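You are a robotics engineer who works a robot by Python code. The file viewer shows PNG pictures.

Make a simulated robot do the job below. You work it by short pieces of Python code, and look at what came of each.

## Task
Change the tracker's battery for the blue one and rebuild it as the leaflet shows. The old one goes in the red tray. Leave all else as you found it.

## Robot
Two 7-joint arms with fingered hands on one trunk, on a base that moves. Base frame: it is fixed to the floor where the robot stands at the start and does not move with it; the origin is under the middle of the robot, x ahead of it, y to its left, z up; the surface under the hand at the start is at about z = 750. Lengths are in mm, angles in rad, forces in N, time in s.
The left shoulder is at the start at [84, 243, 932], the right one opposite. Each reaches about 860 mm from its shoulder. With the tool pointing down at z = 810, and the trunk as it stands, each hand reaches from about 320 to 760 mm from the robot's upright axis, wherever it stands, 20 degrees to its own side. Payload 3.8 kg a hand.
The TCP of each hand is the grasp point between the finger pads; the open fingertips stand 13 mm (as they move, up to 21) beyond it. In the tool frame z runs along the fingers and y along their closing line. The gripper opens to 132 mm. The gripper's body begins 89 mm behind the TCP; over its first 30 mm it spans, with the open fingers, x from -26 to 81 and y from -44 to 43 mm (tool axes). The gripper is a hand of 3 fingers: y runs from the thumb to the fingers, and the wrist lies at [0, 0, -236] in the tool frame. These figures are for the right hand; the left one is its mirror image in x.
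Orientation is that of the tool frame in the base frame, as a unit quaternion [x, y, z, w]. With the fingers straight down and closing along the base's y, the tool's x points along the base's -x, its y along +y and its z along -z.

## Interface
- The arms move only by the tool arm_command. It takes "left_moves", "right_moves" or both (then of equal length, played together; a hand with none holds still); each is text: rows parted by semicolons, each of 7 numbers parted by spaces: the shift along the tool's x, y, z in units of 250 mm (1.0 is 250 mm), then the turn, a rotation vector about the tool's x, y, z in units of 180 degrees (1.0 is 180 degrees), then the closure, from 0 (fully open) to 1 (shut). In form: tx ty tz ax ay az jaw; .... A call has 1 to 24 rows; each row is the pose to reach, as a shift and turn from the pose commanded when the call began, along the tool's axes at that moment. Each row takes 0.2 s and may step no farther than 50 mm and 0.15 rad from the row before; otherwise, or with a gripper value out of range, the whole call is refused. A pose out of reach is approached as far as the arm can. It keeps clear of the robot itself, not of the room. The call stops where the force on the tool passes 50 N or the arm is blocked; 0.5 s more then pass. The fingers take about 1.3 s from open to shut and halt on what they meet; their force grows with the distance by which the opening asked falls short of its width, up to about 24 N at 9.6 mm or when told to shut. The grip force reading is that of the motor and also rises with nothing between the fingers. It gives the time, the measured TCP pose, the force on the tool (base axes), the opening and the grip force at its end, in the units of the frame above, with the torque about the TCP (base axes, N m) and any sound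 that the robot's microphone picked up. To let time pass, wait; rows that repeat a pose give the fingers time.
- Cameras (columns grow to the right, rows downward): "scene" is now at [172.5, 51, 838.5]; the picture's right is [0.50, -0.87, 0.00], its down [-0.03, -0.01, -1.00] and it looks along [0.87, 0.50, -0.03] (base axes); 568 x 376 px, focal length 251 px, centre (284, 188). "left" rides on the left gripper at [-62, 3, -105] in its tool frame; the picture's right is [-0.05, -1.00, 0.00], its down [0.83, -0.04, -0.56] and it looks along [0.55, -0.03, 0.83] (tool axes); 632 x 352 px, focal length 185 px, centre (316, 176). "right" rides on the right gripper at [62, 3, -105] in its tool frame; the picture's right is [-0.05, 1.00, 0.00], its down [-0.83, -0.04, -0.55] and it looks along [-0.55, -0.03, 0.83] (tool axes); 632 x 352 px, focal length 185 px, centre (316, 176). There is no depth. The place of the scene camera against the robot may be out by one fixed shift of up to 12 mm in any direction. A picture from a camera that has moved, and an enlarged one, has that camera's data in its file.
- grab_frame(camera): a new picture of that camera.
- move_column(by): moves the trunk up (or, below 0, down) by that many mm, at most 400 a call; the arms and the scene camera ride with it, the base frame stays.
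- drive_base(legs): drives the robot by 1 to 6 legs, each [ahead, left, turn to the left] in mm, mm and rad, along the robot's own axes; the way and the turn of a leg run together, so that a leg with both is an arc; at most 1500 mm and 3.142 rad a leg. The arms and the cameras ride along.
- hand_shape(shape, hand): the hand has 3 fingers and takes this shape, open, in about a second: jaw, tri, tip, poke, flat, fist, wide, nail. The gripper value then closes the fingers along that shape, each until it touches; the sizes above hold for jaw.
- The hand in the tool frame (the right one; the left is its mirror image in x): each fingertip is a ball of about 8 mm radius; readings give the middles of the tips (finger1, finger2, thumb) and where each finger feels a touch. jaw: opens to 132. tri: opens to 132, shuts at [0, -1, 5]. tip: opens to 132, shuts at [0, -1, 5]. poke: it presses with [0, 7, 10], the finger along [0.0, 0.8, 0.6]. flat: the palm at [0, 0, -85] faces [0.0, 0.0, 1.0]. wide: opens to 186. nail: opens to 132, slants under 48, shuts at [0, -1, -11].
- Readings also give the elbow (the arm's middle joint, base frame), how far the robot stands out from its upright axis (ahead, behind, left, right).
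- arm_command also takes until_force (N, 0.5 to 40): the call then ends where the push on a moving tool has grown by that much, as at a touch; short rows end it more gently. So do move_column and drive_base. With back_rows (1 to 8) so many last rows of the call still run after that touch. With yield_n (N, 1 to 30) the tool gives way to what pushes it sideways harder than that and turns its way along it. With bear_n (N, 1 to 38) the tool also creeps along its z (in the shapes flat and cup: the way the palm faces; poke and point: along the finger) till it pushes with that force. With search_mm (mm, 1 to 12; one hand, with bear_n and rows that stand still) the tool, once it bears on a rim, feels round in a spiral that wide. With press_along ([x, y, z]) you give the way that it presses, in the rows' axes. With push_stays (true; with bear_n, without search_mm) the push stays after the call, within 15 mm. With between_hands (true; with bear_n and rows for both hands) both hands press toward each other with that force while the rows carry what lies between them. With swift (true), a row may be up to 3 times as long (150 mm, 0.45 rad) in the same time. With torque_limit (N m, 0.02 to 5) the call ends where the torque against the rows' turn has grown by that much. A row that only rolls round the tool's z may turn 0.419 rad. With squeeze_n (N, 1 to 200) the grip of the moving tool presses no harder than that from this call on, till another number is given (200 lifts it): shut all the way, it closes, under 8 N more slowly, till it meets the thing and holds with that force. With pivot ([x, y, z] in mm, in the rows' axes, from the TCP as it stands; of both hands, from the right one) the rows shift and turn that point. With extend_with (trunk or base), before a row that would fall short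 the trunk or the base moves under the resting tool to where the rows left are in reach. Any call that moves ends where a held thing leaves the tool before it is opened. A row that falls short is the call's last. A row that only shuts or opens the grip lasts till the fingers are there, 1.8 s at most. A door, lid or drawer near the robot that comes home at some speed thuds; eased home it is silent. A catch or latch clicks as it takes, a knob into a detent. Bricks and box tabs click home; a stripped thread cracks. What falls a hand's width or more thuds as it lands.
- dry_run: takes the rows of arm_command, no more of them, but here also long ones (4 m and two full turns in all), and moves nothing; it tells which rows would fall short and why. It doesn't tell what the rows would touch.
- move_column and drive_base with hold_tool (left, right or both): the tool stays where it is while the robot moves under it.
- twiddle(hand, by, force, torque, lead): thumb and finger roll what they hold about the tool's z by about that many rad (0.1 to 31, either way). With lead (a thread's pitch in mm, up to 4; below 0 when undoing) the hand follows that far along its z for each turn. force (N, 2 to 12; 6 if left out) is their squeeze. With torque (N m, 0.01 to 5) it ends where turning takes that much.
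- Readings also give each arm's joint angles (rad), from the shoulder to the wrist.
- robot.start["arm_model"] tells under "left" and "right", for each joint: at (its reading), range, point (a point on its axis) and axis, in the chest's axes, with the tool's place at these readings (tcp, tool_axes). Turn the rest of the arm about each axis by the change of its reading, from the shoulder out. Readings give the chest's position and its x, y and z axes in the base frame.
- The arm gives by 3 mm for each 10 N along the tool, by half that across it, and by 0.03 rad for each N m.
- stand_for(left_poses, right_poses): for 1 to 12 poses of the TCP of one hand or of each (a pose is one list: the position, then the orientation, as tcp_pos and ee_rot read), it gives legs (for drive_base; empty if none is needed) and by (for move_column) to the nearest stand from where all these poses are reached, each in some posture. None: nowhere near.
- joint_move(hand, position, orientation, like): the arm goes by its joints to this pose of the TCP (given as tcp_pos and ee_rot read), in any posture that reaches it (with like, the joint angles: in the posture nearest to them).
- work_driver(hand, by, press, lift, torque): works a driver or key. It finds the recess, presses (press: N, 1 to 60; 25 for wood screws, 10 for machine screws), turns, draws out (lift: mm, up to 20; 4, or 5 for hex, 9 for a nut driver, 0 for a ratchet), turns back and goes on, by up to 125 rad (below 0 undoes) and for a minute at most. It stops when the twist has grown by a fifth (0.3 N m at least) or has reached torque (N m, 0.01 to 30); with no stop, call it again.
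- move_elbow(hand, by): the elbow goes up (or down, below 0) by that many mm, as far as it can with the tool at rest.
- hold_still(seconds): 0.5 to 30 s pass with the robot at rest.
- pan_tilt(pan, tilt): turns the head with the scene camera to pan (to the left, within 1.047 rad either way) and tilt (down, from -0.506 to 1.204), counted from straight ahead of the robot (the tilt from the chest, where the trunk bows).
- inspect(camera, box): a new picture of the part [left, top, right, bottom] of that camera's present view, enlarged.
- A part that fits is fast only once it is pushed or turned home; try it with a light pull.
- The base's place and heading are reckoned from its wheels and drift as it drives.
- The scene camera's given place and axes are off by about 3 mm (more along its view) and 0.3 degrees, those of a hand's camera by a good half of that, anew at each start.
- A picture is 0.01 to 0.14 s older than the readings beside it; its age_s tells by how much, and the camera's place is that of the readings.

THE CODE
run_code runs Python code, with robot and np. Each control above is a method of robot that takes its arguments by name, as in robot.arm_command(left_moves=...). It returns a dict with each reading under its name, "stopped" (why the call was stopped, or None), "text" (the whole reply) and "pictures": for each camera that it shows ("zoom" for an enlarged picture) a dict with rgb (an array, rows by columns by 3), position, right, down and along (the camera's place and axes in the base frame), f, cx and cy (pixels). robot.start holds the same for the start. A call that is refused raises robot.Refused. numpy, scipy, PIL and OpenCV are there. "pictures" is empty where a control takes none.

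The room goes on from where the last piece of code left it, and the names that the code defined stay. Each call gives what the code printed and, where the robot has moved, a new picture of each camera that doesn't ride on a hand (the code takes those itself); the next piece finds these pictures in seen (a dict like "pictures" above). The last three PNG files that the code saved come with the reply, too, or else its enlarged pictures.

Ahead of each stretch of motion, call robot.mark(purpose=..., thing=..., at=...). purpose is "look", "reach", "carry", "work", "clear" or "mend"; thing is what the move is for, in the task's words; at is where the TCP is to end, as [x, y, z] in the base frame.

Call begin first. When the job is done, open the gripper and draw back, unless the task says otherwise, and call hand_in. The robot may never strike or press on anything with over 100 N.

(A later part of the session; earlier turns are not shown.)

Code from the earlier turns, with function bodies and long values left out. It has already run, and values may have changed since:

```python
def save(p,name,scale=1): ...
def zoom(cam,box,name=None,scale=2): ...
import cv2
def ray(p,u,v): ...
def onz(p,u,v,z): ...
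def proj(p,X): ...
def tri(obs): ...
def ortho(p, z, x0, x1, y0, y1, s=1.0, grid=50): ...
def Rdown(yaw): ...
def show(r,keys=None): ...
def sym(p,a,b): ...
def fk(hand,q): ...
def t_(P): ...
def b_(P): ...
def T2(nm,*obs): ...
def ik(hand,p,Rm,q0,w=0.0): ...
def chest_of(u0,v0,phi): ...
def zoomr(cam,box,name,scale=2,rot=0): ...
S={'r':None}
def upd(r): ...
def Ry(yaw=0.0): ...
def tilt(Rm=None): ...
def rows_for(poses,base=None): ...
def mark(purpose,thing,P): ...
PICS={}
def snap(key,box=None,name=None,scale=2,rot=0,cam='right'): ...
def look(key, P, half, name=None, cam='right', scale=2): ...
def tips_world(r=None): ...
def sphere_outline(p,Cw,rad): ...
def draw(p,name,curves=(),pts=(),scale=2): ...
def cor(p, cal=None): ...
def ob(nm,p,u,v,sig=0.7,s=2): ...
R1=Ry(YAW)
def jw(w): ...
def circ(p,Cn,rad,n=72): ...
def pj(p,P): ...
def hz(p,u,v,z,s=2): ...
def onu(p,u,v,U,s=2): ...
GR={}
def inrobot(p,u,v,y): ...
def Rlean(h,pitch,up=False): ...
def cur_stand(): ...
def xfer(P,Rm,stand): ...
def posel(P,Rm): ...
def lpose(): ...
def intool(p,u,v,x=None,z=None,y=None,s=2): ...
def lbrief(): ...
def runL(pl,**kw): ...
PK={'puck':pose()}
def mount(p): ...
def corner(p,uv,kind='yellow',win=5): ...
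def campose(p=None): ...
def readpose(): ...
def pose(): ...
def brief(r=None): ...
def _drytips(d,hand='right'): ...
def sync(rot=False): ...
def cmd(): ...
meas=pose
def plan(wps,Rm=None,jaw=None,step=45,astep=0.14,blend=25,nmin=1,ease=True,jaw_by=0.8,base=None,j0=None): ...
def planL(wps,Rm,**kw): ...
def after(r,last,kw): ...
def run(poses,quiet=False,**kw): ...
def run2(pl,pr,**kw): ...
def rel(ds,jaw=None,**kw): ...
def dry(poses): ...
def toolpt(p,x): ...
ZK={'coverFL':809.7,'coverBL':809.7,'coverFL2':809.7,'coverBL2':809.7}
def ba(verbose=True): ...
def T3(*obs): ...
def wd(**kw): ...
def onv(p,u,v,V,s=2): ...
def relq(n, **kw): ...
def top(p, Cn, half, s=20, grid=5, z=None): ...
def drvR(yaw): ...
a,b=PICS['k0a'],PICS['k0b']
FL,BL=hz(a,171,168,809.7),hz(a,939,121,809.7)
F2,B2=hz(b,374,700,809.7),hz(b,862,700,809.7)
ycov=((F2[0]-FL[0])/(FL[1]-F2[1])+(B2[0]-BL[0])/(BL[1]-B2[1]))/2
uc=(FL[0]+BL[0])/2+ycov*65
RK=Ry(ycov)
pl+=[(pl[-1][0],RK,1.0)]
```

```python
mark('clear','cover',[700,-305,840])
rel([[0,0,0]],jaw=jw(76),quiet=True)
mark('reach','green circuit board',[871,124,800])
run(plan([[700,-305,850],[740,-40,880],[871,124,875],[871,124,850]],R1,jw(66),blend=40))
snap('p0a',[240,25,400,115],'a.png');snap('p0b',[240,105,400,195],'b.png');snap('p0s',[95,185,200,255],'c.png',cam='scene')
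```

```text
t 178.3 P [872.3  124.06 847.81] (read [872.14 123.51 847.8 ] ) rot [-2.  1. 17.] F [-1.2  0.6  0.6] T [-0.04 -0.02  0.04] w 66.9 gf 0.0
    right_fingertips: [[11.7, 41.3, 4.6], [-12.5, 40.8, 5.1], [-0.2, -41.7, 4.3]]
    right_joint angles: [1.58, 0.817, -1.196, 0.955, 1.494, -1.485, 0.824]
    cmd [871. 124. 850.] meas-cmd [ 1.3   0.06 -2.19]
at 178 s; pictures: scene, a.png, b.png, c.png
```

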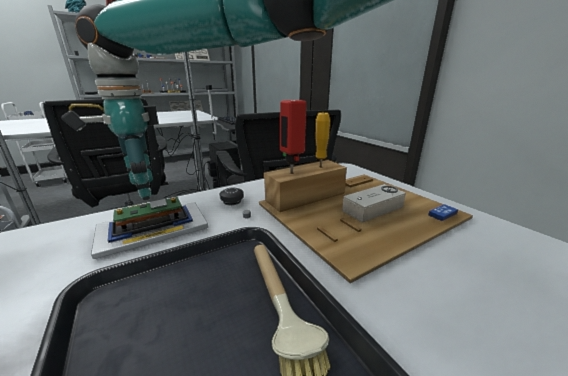

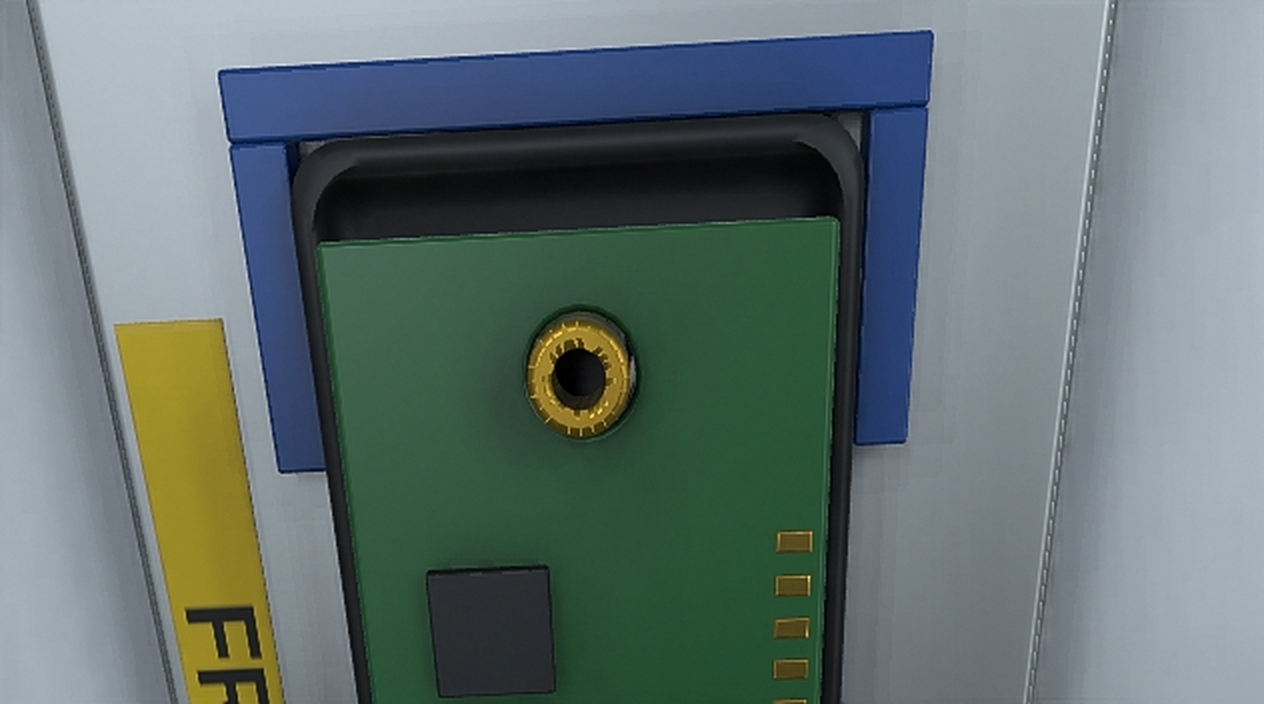

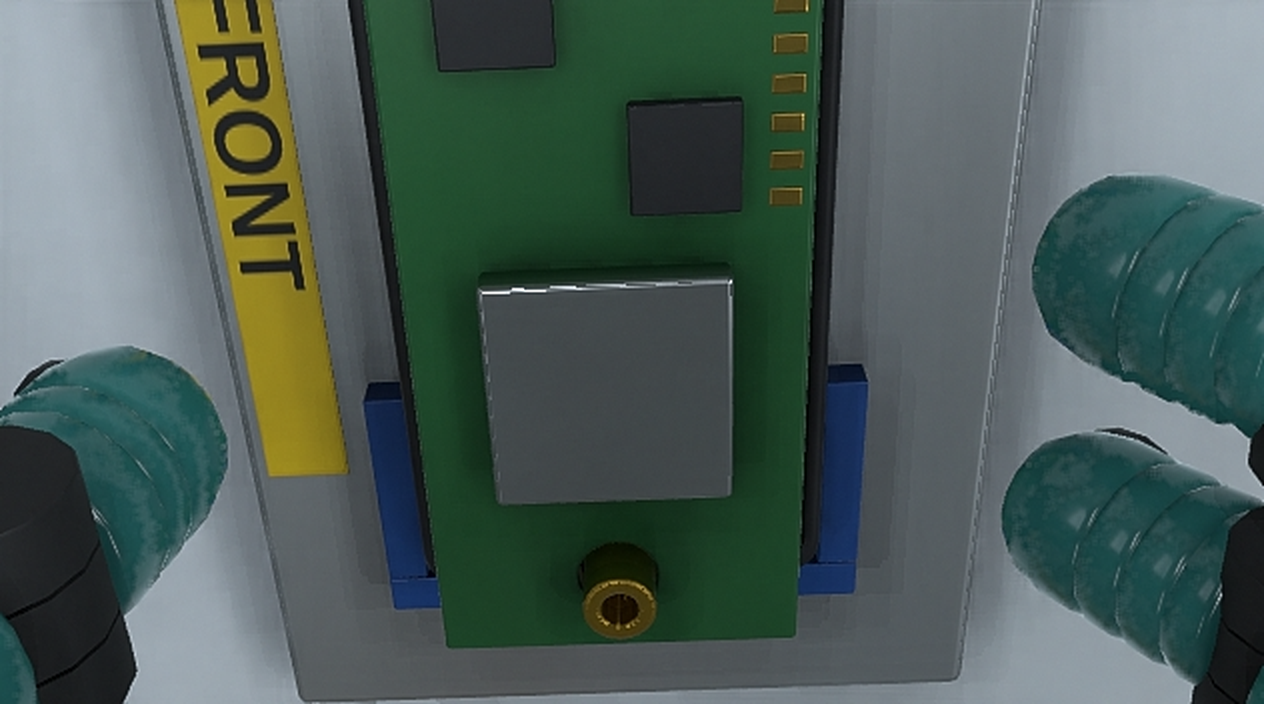

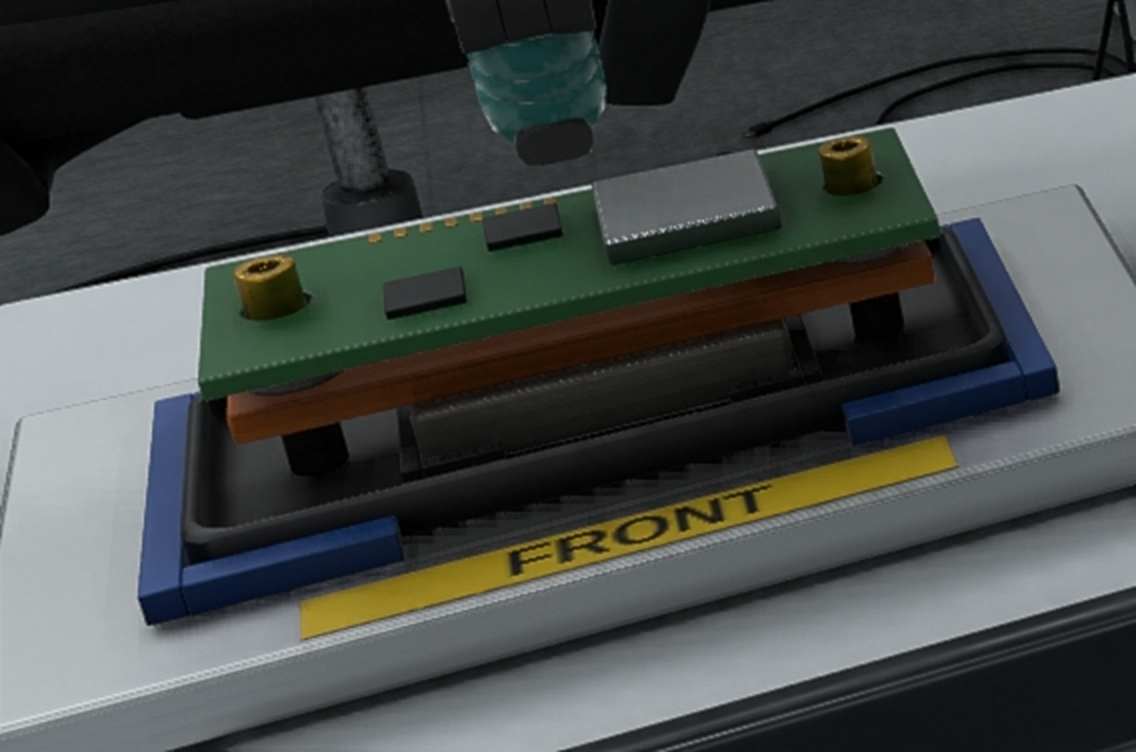

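```python
a,b,s_=PICS['p0a'],PICS['p0b'],PICS['p0s']
for nm,p_,uv,sv in (('brFL',a,(218,71),(139,599)),('brBL',a,(933,31),(155,402)),('brFR',b,(394,609),(1056,368)),('brBR',b,(855,592),(977,219)),('yelL1',a,(114,324),(301,640)),('yelL2',a,(223,319),(301,601)),('yelR1',b,(269,477),(957,466)),('yelR2',b,(348,474),(946,436)),
  ('postL',a,(579,379),(265,267)),('postR',b,(619,609),(847,148)),('pcbFL',a,(317,242),(198,386)),('pcbBL',a,(838,216),(205,268)),('pcbFR',b,(447,648),(938,219)),('pcbBR',b,(796,636),(893,128))):
    ob(nm,p_,*uv);ob(nm,s_,*sv)
ob('brBL',PICS['s1a'],921,179);ob('brBL',PICS['k0a'],931,69);ob('brFL',PICS['k0a'],196,109);ob('yelL1',PICS['k0a'],92,370);ob('yelR1',PICS['k0b'],255,497)
ob('yelR1',PICS['d3z'],278,255);ob('yelR2',PICS['d3z'],360,252);ob('brFR',PICS['d3z'],404,410);ob('brBR',PICS['d3z'],875,389);ob('scrR',PICS['d3z'],633,284)
ob('brFR',PICS['s1s'],1056,435)
ZK.update(yelL1=764.0,yelR1=764.0,yelL2=764.0,yelR2=764.0)
X=ba()
```

```text
cal [-1.6   0.29  2.55 -5.79  3.37 -0.42  5.88 -4.26 -8.18  0.97 -0.53 -4.27  1.05  2.21  1.58] cost 49.91942994304795
blockBL [ 860.31 -117.72  830.91] 0.2
brBL [905.64 196.19 769.19] 0.2
brBR [907.23  53.33 770.04] 0.8
brFL [834.83 195.33 769.2 ] 2.4
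brFR [836.41  52.22 770.  ] 0.7
capTop [870.44 170.31 823.16] 1.2
coverBL [899.31 189.8  810.08] 0.5
coverBL2 [898.85 189.62 810.11] 0.6
coverFL [841.19 189.05 809.45] 1.4
coverFL2 [840.98 188.77 809.97] 0.9
padBB [ 840.04 -150.58  893.08] 0.9
padBF [ 814.11 -151.07  893.26] 0.3
padTB [ 840.41 -150.56  957.02] 0.2
padTF [ 814.33 -151.    957.54] 0.2
pcbBL [893.21 181.69 798.49] 0.1
pcbBR [894.4   67.35 799.01] 0.4
pcbFL [847.37 181.25 797.88] 0.1
pcbFR [848.43  66.81 799.06] 0.1
postL [870.22 170.61 806.33] 0.4
postR [871.35  77.93 806.51] 0.1
puckTop [871.45  77.81 840.79] 1.7
redhole [ 826.86 -171.52  830.71] 0.5
redtop [ 828.12 -172.07  987.5 ] 0.4
scrL [870.13 170.19 814.37] 0.7
scrR [871.17  77.89 814.76] 0.5
yelL1 [818.21 173.77 763.82] 1.3
yelL2 [830.29 173.92 763.92] 0.5
yelR1 [819.28  73.44 764.55] 0.7
yelR2 [831.22  73.43 764.4 ] 1.2
yeltop [ 828.82 -252.99  958.21] 0.5
[ 2.  -0.2  1.1  0.7 -3.2  0.1 -0.5  0.8  0.5  0.8 -0.4  1.1 -0.2  0.8]
right [ 0.31  0.43 -0.18 -1.17  0.3  -1.06]
right [-0.03  0.23  0.15  1.29  0.49  0.09]
right [-0.02 -0.29 -0.26  0.41 -0.34  0.65]
right [ 0.74 -0.28 -0.08  0.28  0.66  0.9 ]
right [-0.2  -0.5  -0.16  0.76 -0.29  0.08]
right [-0.55  0.05  1.18  0.17 -0.43 -0.98]
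right [-0.65  0.08 -0.12 -0.2  -0.85 -0.25]
right [ 0.33  0.31  0.14 -0.75  0.79  0.1 ]
right [ 0.11  0.2  -0.16 -1.35 -0.    0.12]
right [-0.26 -0.73 -0.01  0.65 -0.05  0.04]
right [ 0.06  0.53 -0.24 -1.15  0.33  0.23]
scene [-0.02  0.02  0.01 -0.05 -0.05 -0.01]
scene [ 0.03  0.03 -0.02 -0.05  0.03 -0.08]
scene [-0.    0.01  0.05 -0.04  0.04  0.01]
scene [-0.   -0.07 -0.04  0.14 -0.02  0.06]
at 178 s; pictures: none, as the robot has not moved
```

```python
pc=(X['pcbFL']+X['pcbBL']+X['pcbFR']+X['pcbBR'])/4;yp=(X['pcbFR'][0]+X['pcbBR'][0]-X['pcbFL'][0]-X['pcbBL'][0])/2/114.4;print(pc,yp)
RP=Ry(yp)
pl=plan([[pc[0]+0.3,123.5,804.6]],RP,jw(58),step=16);run(pl)
snap('p1s',[95,185,200,255],'c.png',cam='scene')
```

```text
[870.85 124.28 798.61] 0.00986579334969925
t 179.7 P [870.75 122.11 803.62] (read [870.46 121.9  803.8 ] ) rot [-0.  2.  9.] F [ 0.2 -0.7  0.6] T [-0.02 -0.   -0.01] w 57.9 gf 0.1
    right_fingertips: [[12.0, 37.2, 4.5], [-11.5, 36.6, 5.4], [-0.2, -38.4, 4.6]]
    right_joint angles: [1.518, 0.775, -1.197, 0.909, 1.463, -1.419, 0.81]
    cmd [871.15 123.5  804.6 ] meas-cmd [-0.41 -1.39 -0.98]
at 180 s; pictures: scene, c.png
```

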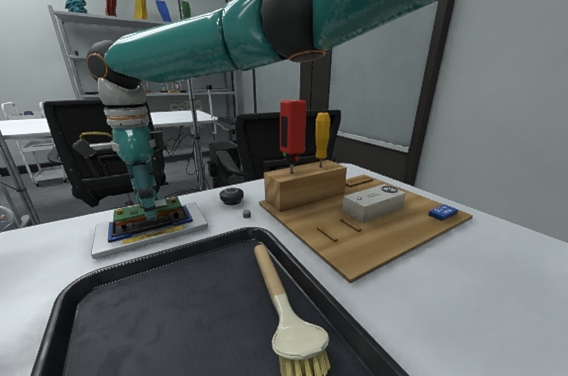

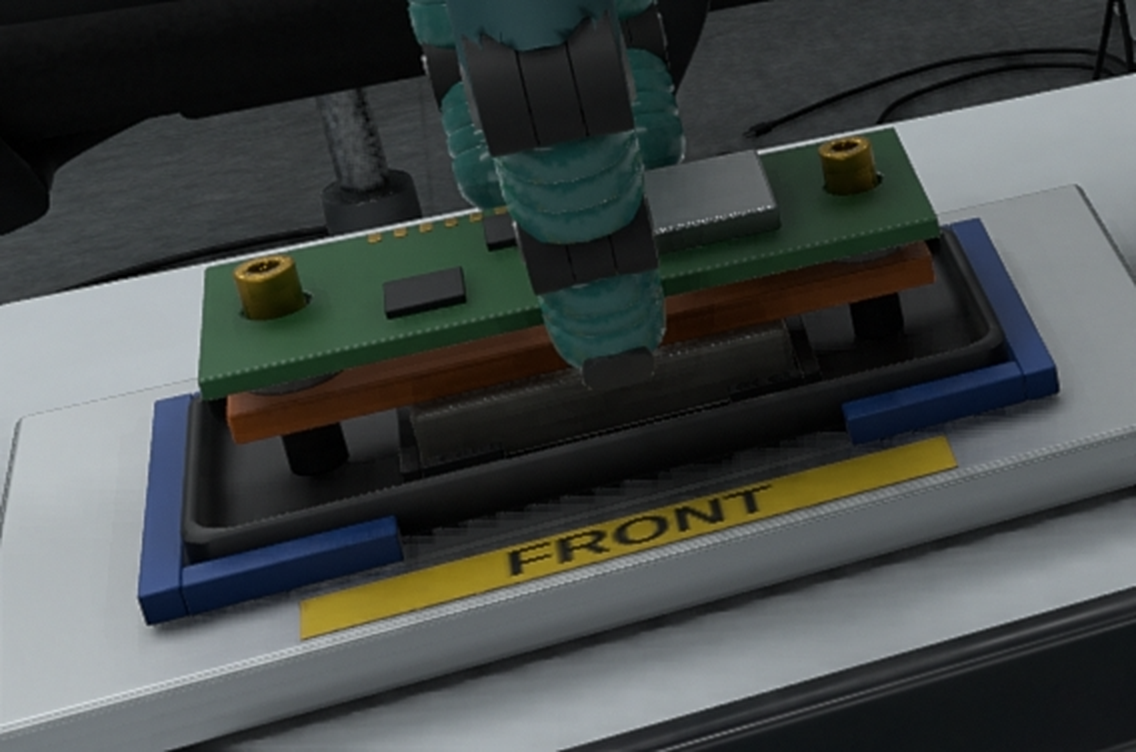

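```python
print(cmd()); print(meas())
print(X.keys())
```

```text
(array([871.15, 123.5 , 804.6 ]), Rotation.from_matrix(array([[-0.01,  1.  ,  0.  ],
                            [ 1.  ,  0.01,  0.  ],
                            [ 0.  ,  0.  , -1.  ]])))
(array([870.75, 122.11, 803.62]), Rotation.from_matrix(array([[-0.01,  1.  , -0.  ],
                            [ 1.  ,  0.01, -0.  ],
                            [-0.  , -0.  , -1.  ]])))
dict_keys(['blockBL', 'brBL', 'brBR', 'brFL', 'brFR', 'capTop', 'coverBL', 'coverBL2', 'coverFL', 'coverFL2', 'padBB', 'padBF', 'padTB', 'padTF', 'pcbBL', 'pcbBR', 'pcbFL', 'pcbFR', 'postL', 'postR', 'puckTop', 'redhole', 'redtop', 'scrL', 'scrR', 'yelL1', 'yelL2', 'yelR1', 'yelR2', 'yeltop'])
at 180 s; pictures: none, as the robot has not moved
```

```python
snap('a0',None,'a0.png',scale=2)
look('a1',(871,124,790),45,'a1.png',cam='scene')
snap('a2',None,'a2.png',cam='scene')
r=S['r'];print([t_(x).round(1) for x in r['right_fingertips']]);print(r['text'])
```

```text
[array([24.4, 30.6,  4.5]), array([ 2.2, 38.3,  5.4]), array([-13.8, -35.9,   4.6])]
t: 179.7
left_tcp_pos: [538.0, 491.6, 905.9]
left_ee_rot: [0.583, 0.648, 0.366, 0.326]
left_wrist_force: [0.1, 0.1, -0.7]
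left_ft_torque: [-0.01, 0.03, 0.02]
left_grip_width: 0.2
left_finger_force: 0.2
left_shape: flat
left_fingertips: [[-11.5, 12.3, 15.5], [11.9, 11.1, 14.1], [0.2, 35.5, -8.3]]
left_joint angles: [1.285, 0.744, -1.189, 2.143, 0.246, -1.122, 1.178]
left_elbow: [125.9, 682.0, 1021.3]
right_tcp_pos: [771.3, 421.5, 803.8]
right_ee_rot: [0.565, 0.825, 0.0, 0.0]
right_wrist_force: [0.4, -0.6, 0.6]
right_ft_torque: [-0.02, -0.01, -0.01]
right_grip_width: 57.9
right_finger_force: 0.1
right_shape: jaw
right_fingertips: [[12.0, 37.2, 4.5], [-11.5, 36.6, 5.4], [-0.2, -38.4, 4.6]]
right_joint angles: [1.518, 0.775, -1.197, 0.909, 1.463, -1.419, 0.81]
right_elbow: [631.7, 163.6, 1088.1]
right joints allow a turn about the tool's z of: [2.094, -3.665]
trunk travel left (down, up): [-440.0, 42.0]
robot x, y, heading: [130.8, 191.5, 0.731]
stands out: [703.0, 280.0, 429.0, 421.0]
chest position: [142.7, 199.8, 1144.2]
chest axes: [[0.7084, 0.6393, -0.299], [-0.67, 0.7424, 0.0], [0.222, 0.2003, 0.9543]]
head pan, tilt: [-0.899, 0.401]
at 180 s; pictures: a0.png, a1.png, a2.png
```

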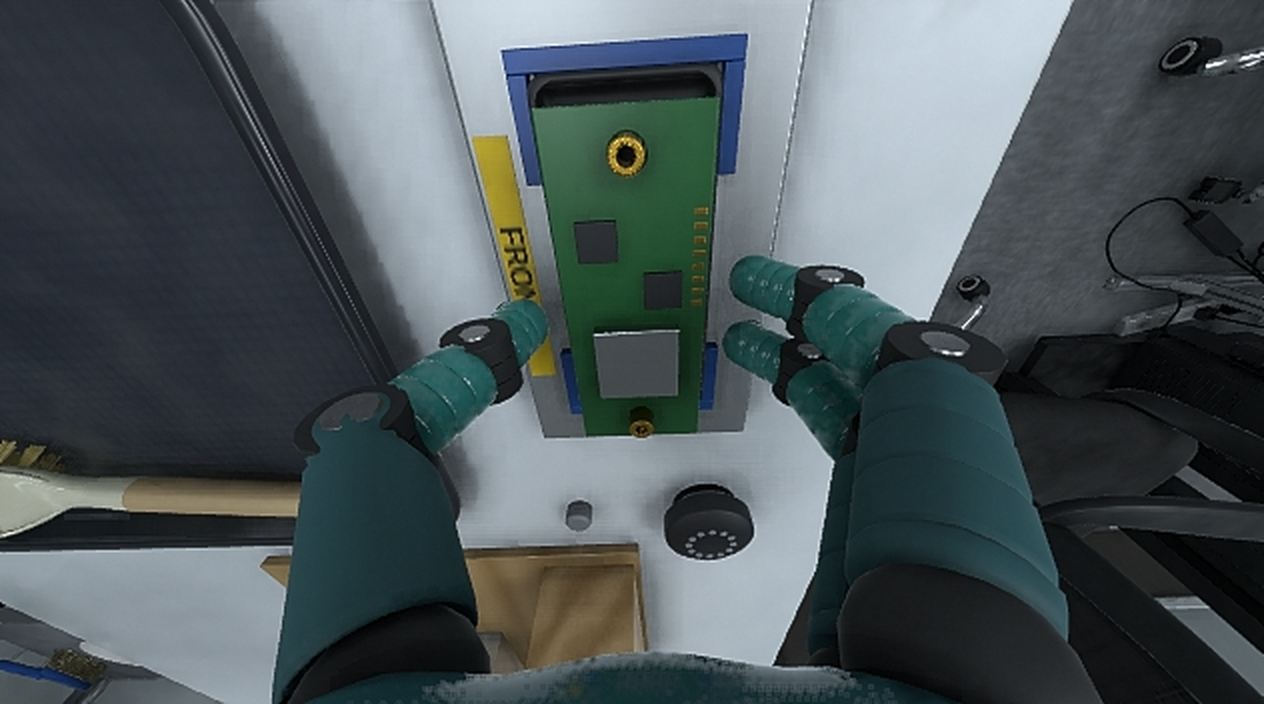

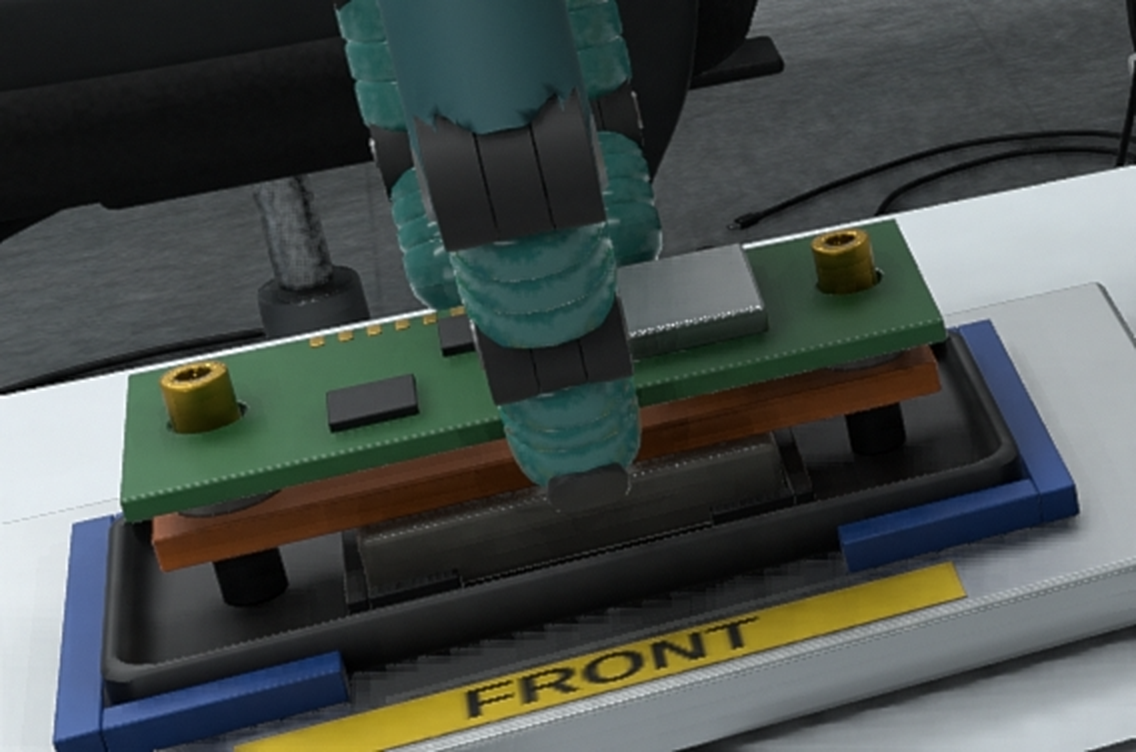

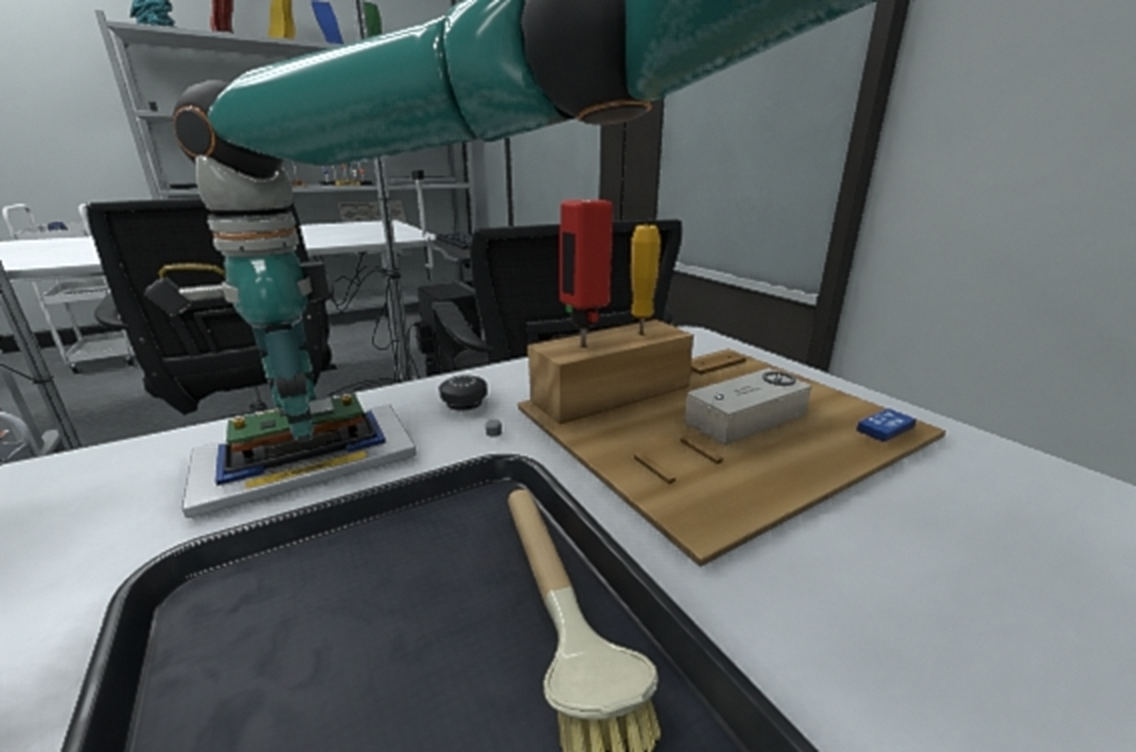

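```python
p=PICS['a1'];P,Rm=meas()
im=cv2.resize(np.ascontiguousarray(p['rgb']),None,fx=2,fy=2,interpolation=cv2.INTER_CUBIC)
for tp,rr in zip(S['r']['right_fingertips'],[8,8,9]):
    c=P+Rm.apply(tp);uv=pj(p,c)*2
    pc=cor(p);d=(b_(c)-pc['position'])@pc['along'];print(c,uv,rr*pc['f']/d*2)
    cv2.circle(im,tuple(int(x) for x in uv),int(rr*pc['f']/d*2),(255,255,0),1)
for k in ['pcbFL','pcbFR','pcbBL','pcbBR','postL','postR']:
    uv=pj(p,X[k])*2;cv2.circle(im,tuple(int(x) for x in uv),3,(255,0,0),1)
from PIL import Image
Image.fromarray(im).save('a1.png')
look('a3',(680,-200,765),70,'a3.png',cam='scene')
```

```text
[907.84 134.43 799.06] [460.01 271.39] 47.33948208503123
[907.44 110.93 798.16] [614.83 247.46] 46.344926736286965
[832.35 121.57 799.07] [580.34 443.43] 59.622003882194676
at 180 s; pictures: a1.png, a3.png
```

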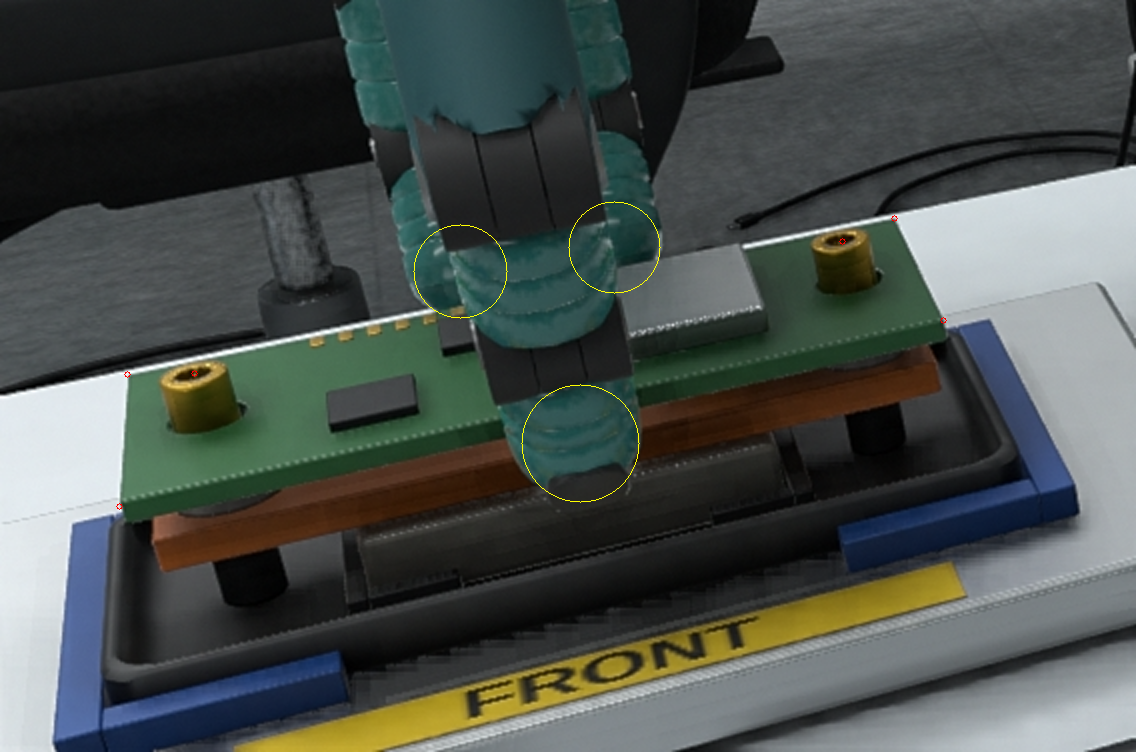

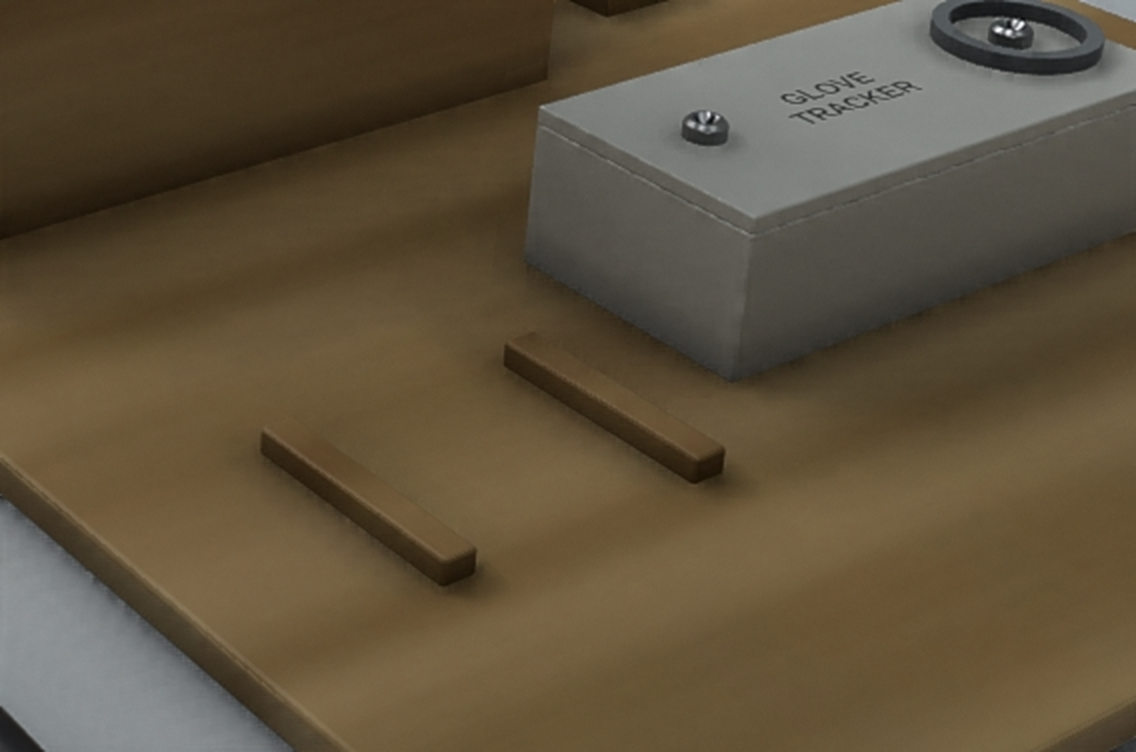

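```python
p=PICS['a3']
for nm,(a,b) in dict(r1n=((445,587),(445,562)),r1f=((262,453),(262,429)),r2n=((695,484),(695,461)),r2f=((505,365),(505,343)),r1n2=((475,573),(475,548)),r2n2=((724,472),(724,449))).items():
    B=hz(p,*a,759);print(nm,B.round(1),onu(p,*b,B[0]))
print('cover',hz(p,735,381,759),hz(p,526,264,759))
mark('reach','green circuit board',(871,123,804.3))
r=rel([(0,0,0.7)],jaw=1.0,squeeze_n=8)
print(S['r']['right_fingertips'])
look('a1',(871,124,790),45,'a1.png',cam='scene');look('b0',(871,124,798),60,'a0.png')
```

```text
r1n [ 647.5 -152.4  759. ] [ 647.47 -151.87  764.29]
r1f [ 697.2 -150.9  759. ] [ 697.15 -150.51  764.3 ]
r2n [ 649.5 -213.3  759. ] [ 649.52 -212.45  764.18]
r2f [ 699.2 -212.1  759. ] [ 699.22 -211.46  764.15]
r1n2 [ 648.1 -159.7  759. ] [ 648.07 -159.06  764.33]
r2n2 [ 649.8 -220.9  759. ] [ 649.79 -220.01  764.22]
cover [ 672.25 -247.04  759.  ] [ 729.07 -244.55  759.  ]
t 181.1 P [870.9  122.29 805.91] (read [871.17 122.06 805.6 ] ) rot [-0.  1.  8.] F [-0.6  0.4  0.8] T [0.03 0.02 0.02] w 41.2 gf 7.7
    right_fingertips: [[12.4, 28.8, 5.3], [-11.4, 29.0, 5.1], [-0.2, -29.7, 4.0]]
    right_touch: [[10.7, 23.4, 6.5], [-12.3, 23.0, 6.0], [-0.7, -23.2, 6.5]]
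    right_joint angles: [1.518, 0.777, -1.197, 0.911, 1.463, -1.421, 0.812]
    cmd [871.15 123.5  805.3 ] meas-cmd [-0.26 -1.21  0.61]
[[12.4, 28.8, 5.3], [-11.4, 29.0, 5.1], [-0.2, -29.7, 4.0]]
at 181 s; pictures: scene, a1.png, a0.png
```

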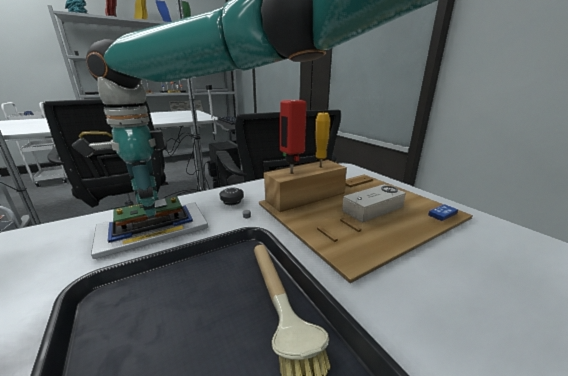

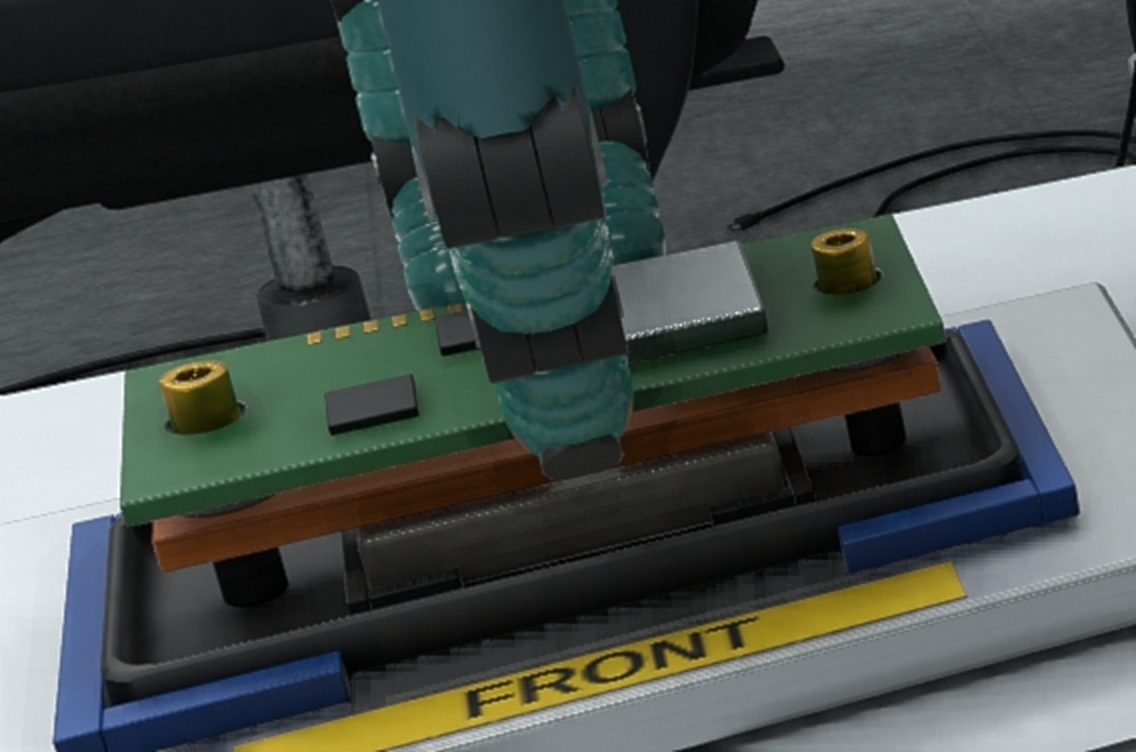

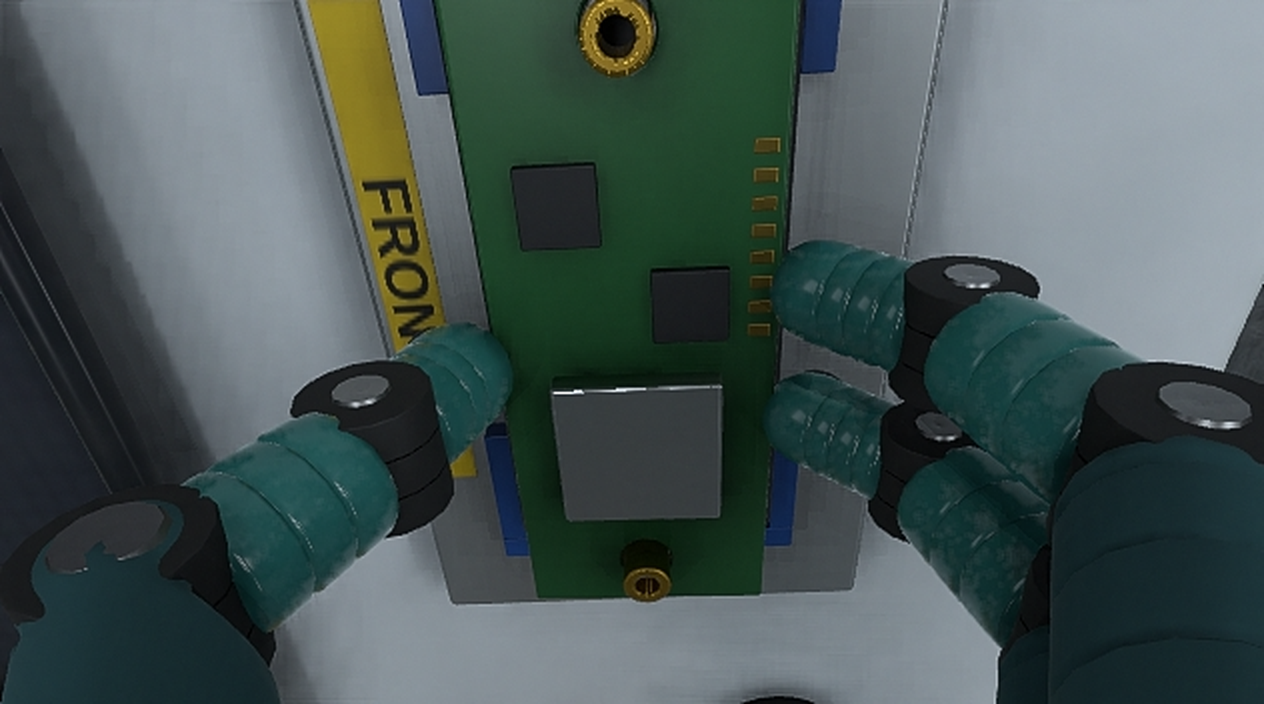

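```python
GR['pcb']=dict(cmd=cmd(),meas=meas())
look('p0a',(870,168,802),22);look('p0b',(871,80,802),22);look('p0s',(871,124,790),45,cam='scene')
mark('carry','green circuit board',(674,-176,774))
r=rel([(0,0,1.5),(0,0,4),(0,0,8),(0,0,13),(0,0,18),(0,0,20)],until_force=5)
look('a1',(871,124,800),45,'a1.png',cam='scene');look('b1',(871,124,818),60,'a0.png')
```

```text
t 182.9 P [871.32 123.06 826.37] (read [870.64 123.22 826.8 ] ) rot [0. 0. 8.] F [ 0.3 -0.4 -0.3] T [-0.03  0.01 -0.05] w 26.8 gf 6.8
    right_fingertips: [[12.4, 20.5, 4.8], [-12.5, 21.4, 3.9], [-0.2, -20.4, 3.3]]
    right_touch: [[10.4, 15.0, 7.6], [-10.8, 14.8, 6.5], [-3.5, -21.8, 13.9]]
    right_joint angles: [1.543, 0.796, -1.183, 0.937, 1.466, -1.456, 0.826]
    cmd [871.15 123.5  825.3 ] meas-cmd [ 0.16 -0.44  1.07]
at 183 s; pictures: scene, a1.png, a0.png
```

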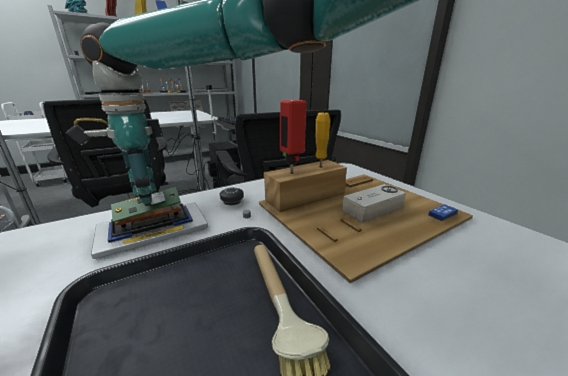

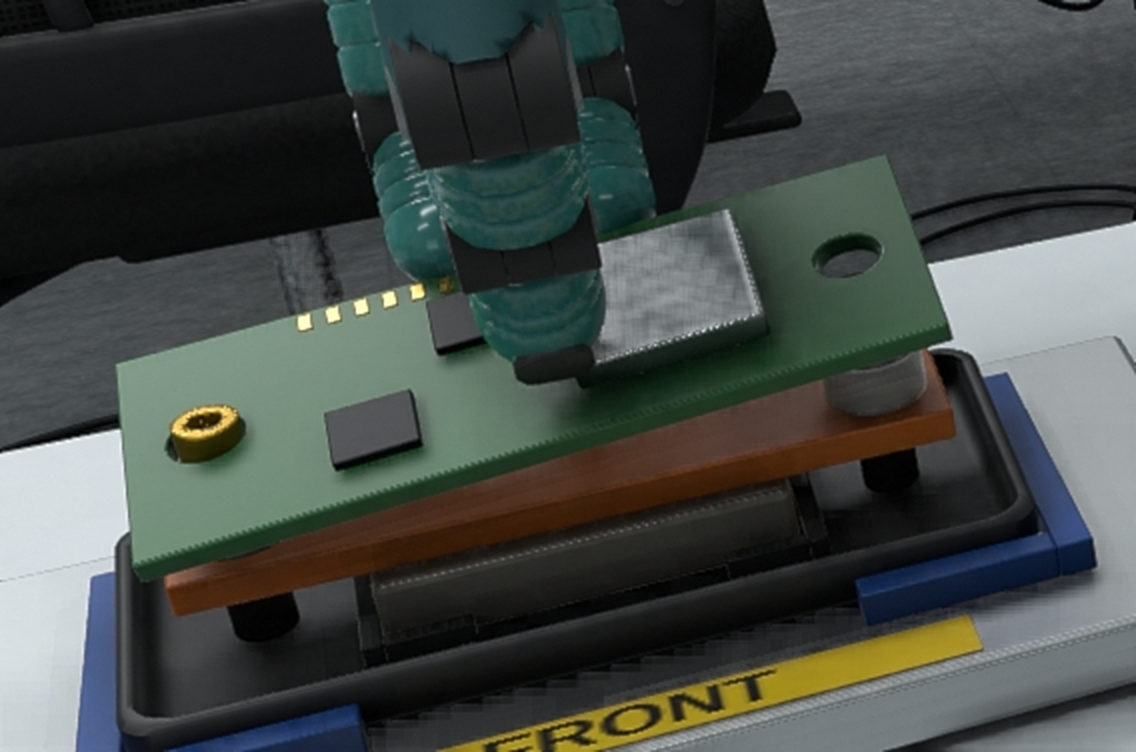

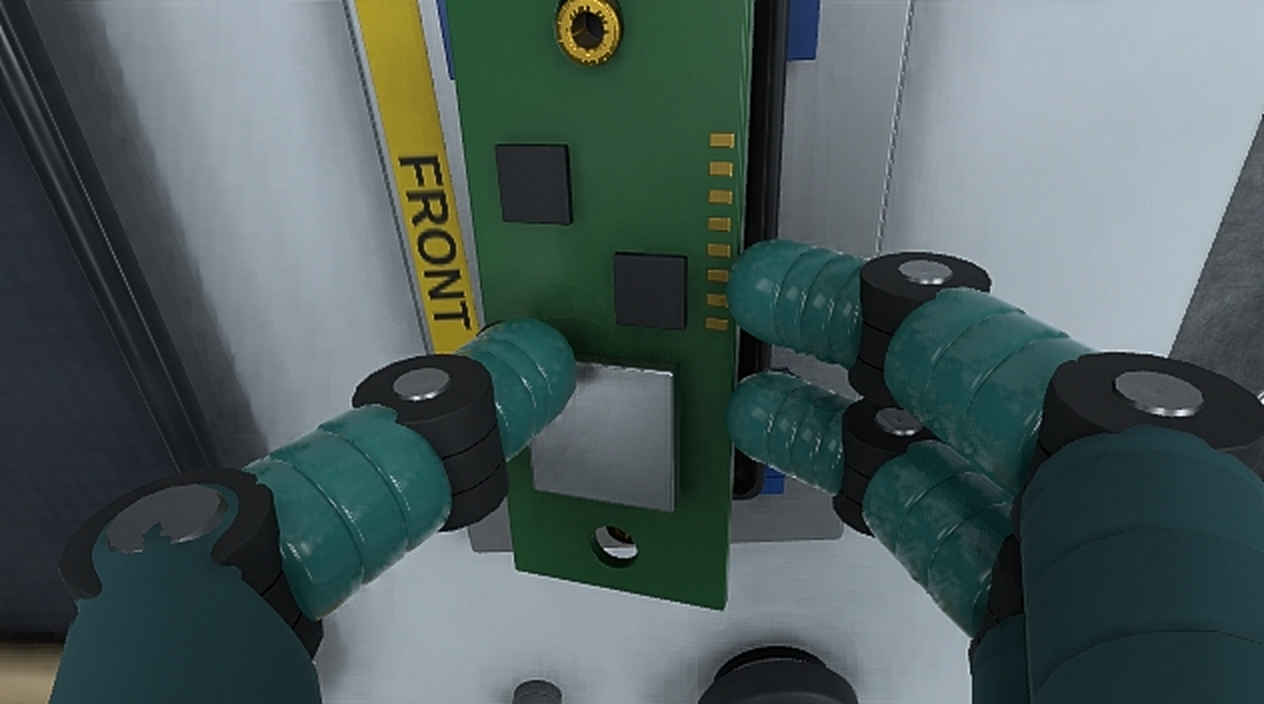

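```python
look('m0',(871,124,790),45,'a1.png',cam='scene');snap('m1',None,'a0.png');
look('m2',(871,124,790),50,'a2.png',cam='left')
```

```text
at 183 s; pictures: a1.png, a0.png, a2.png
```

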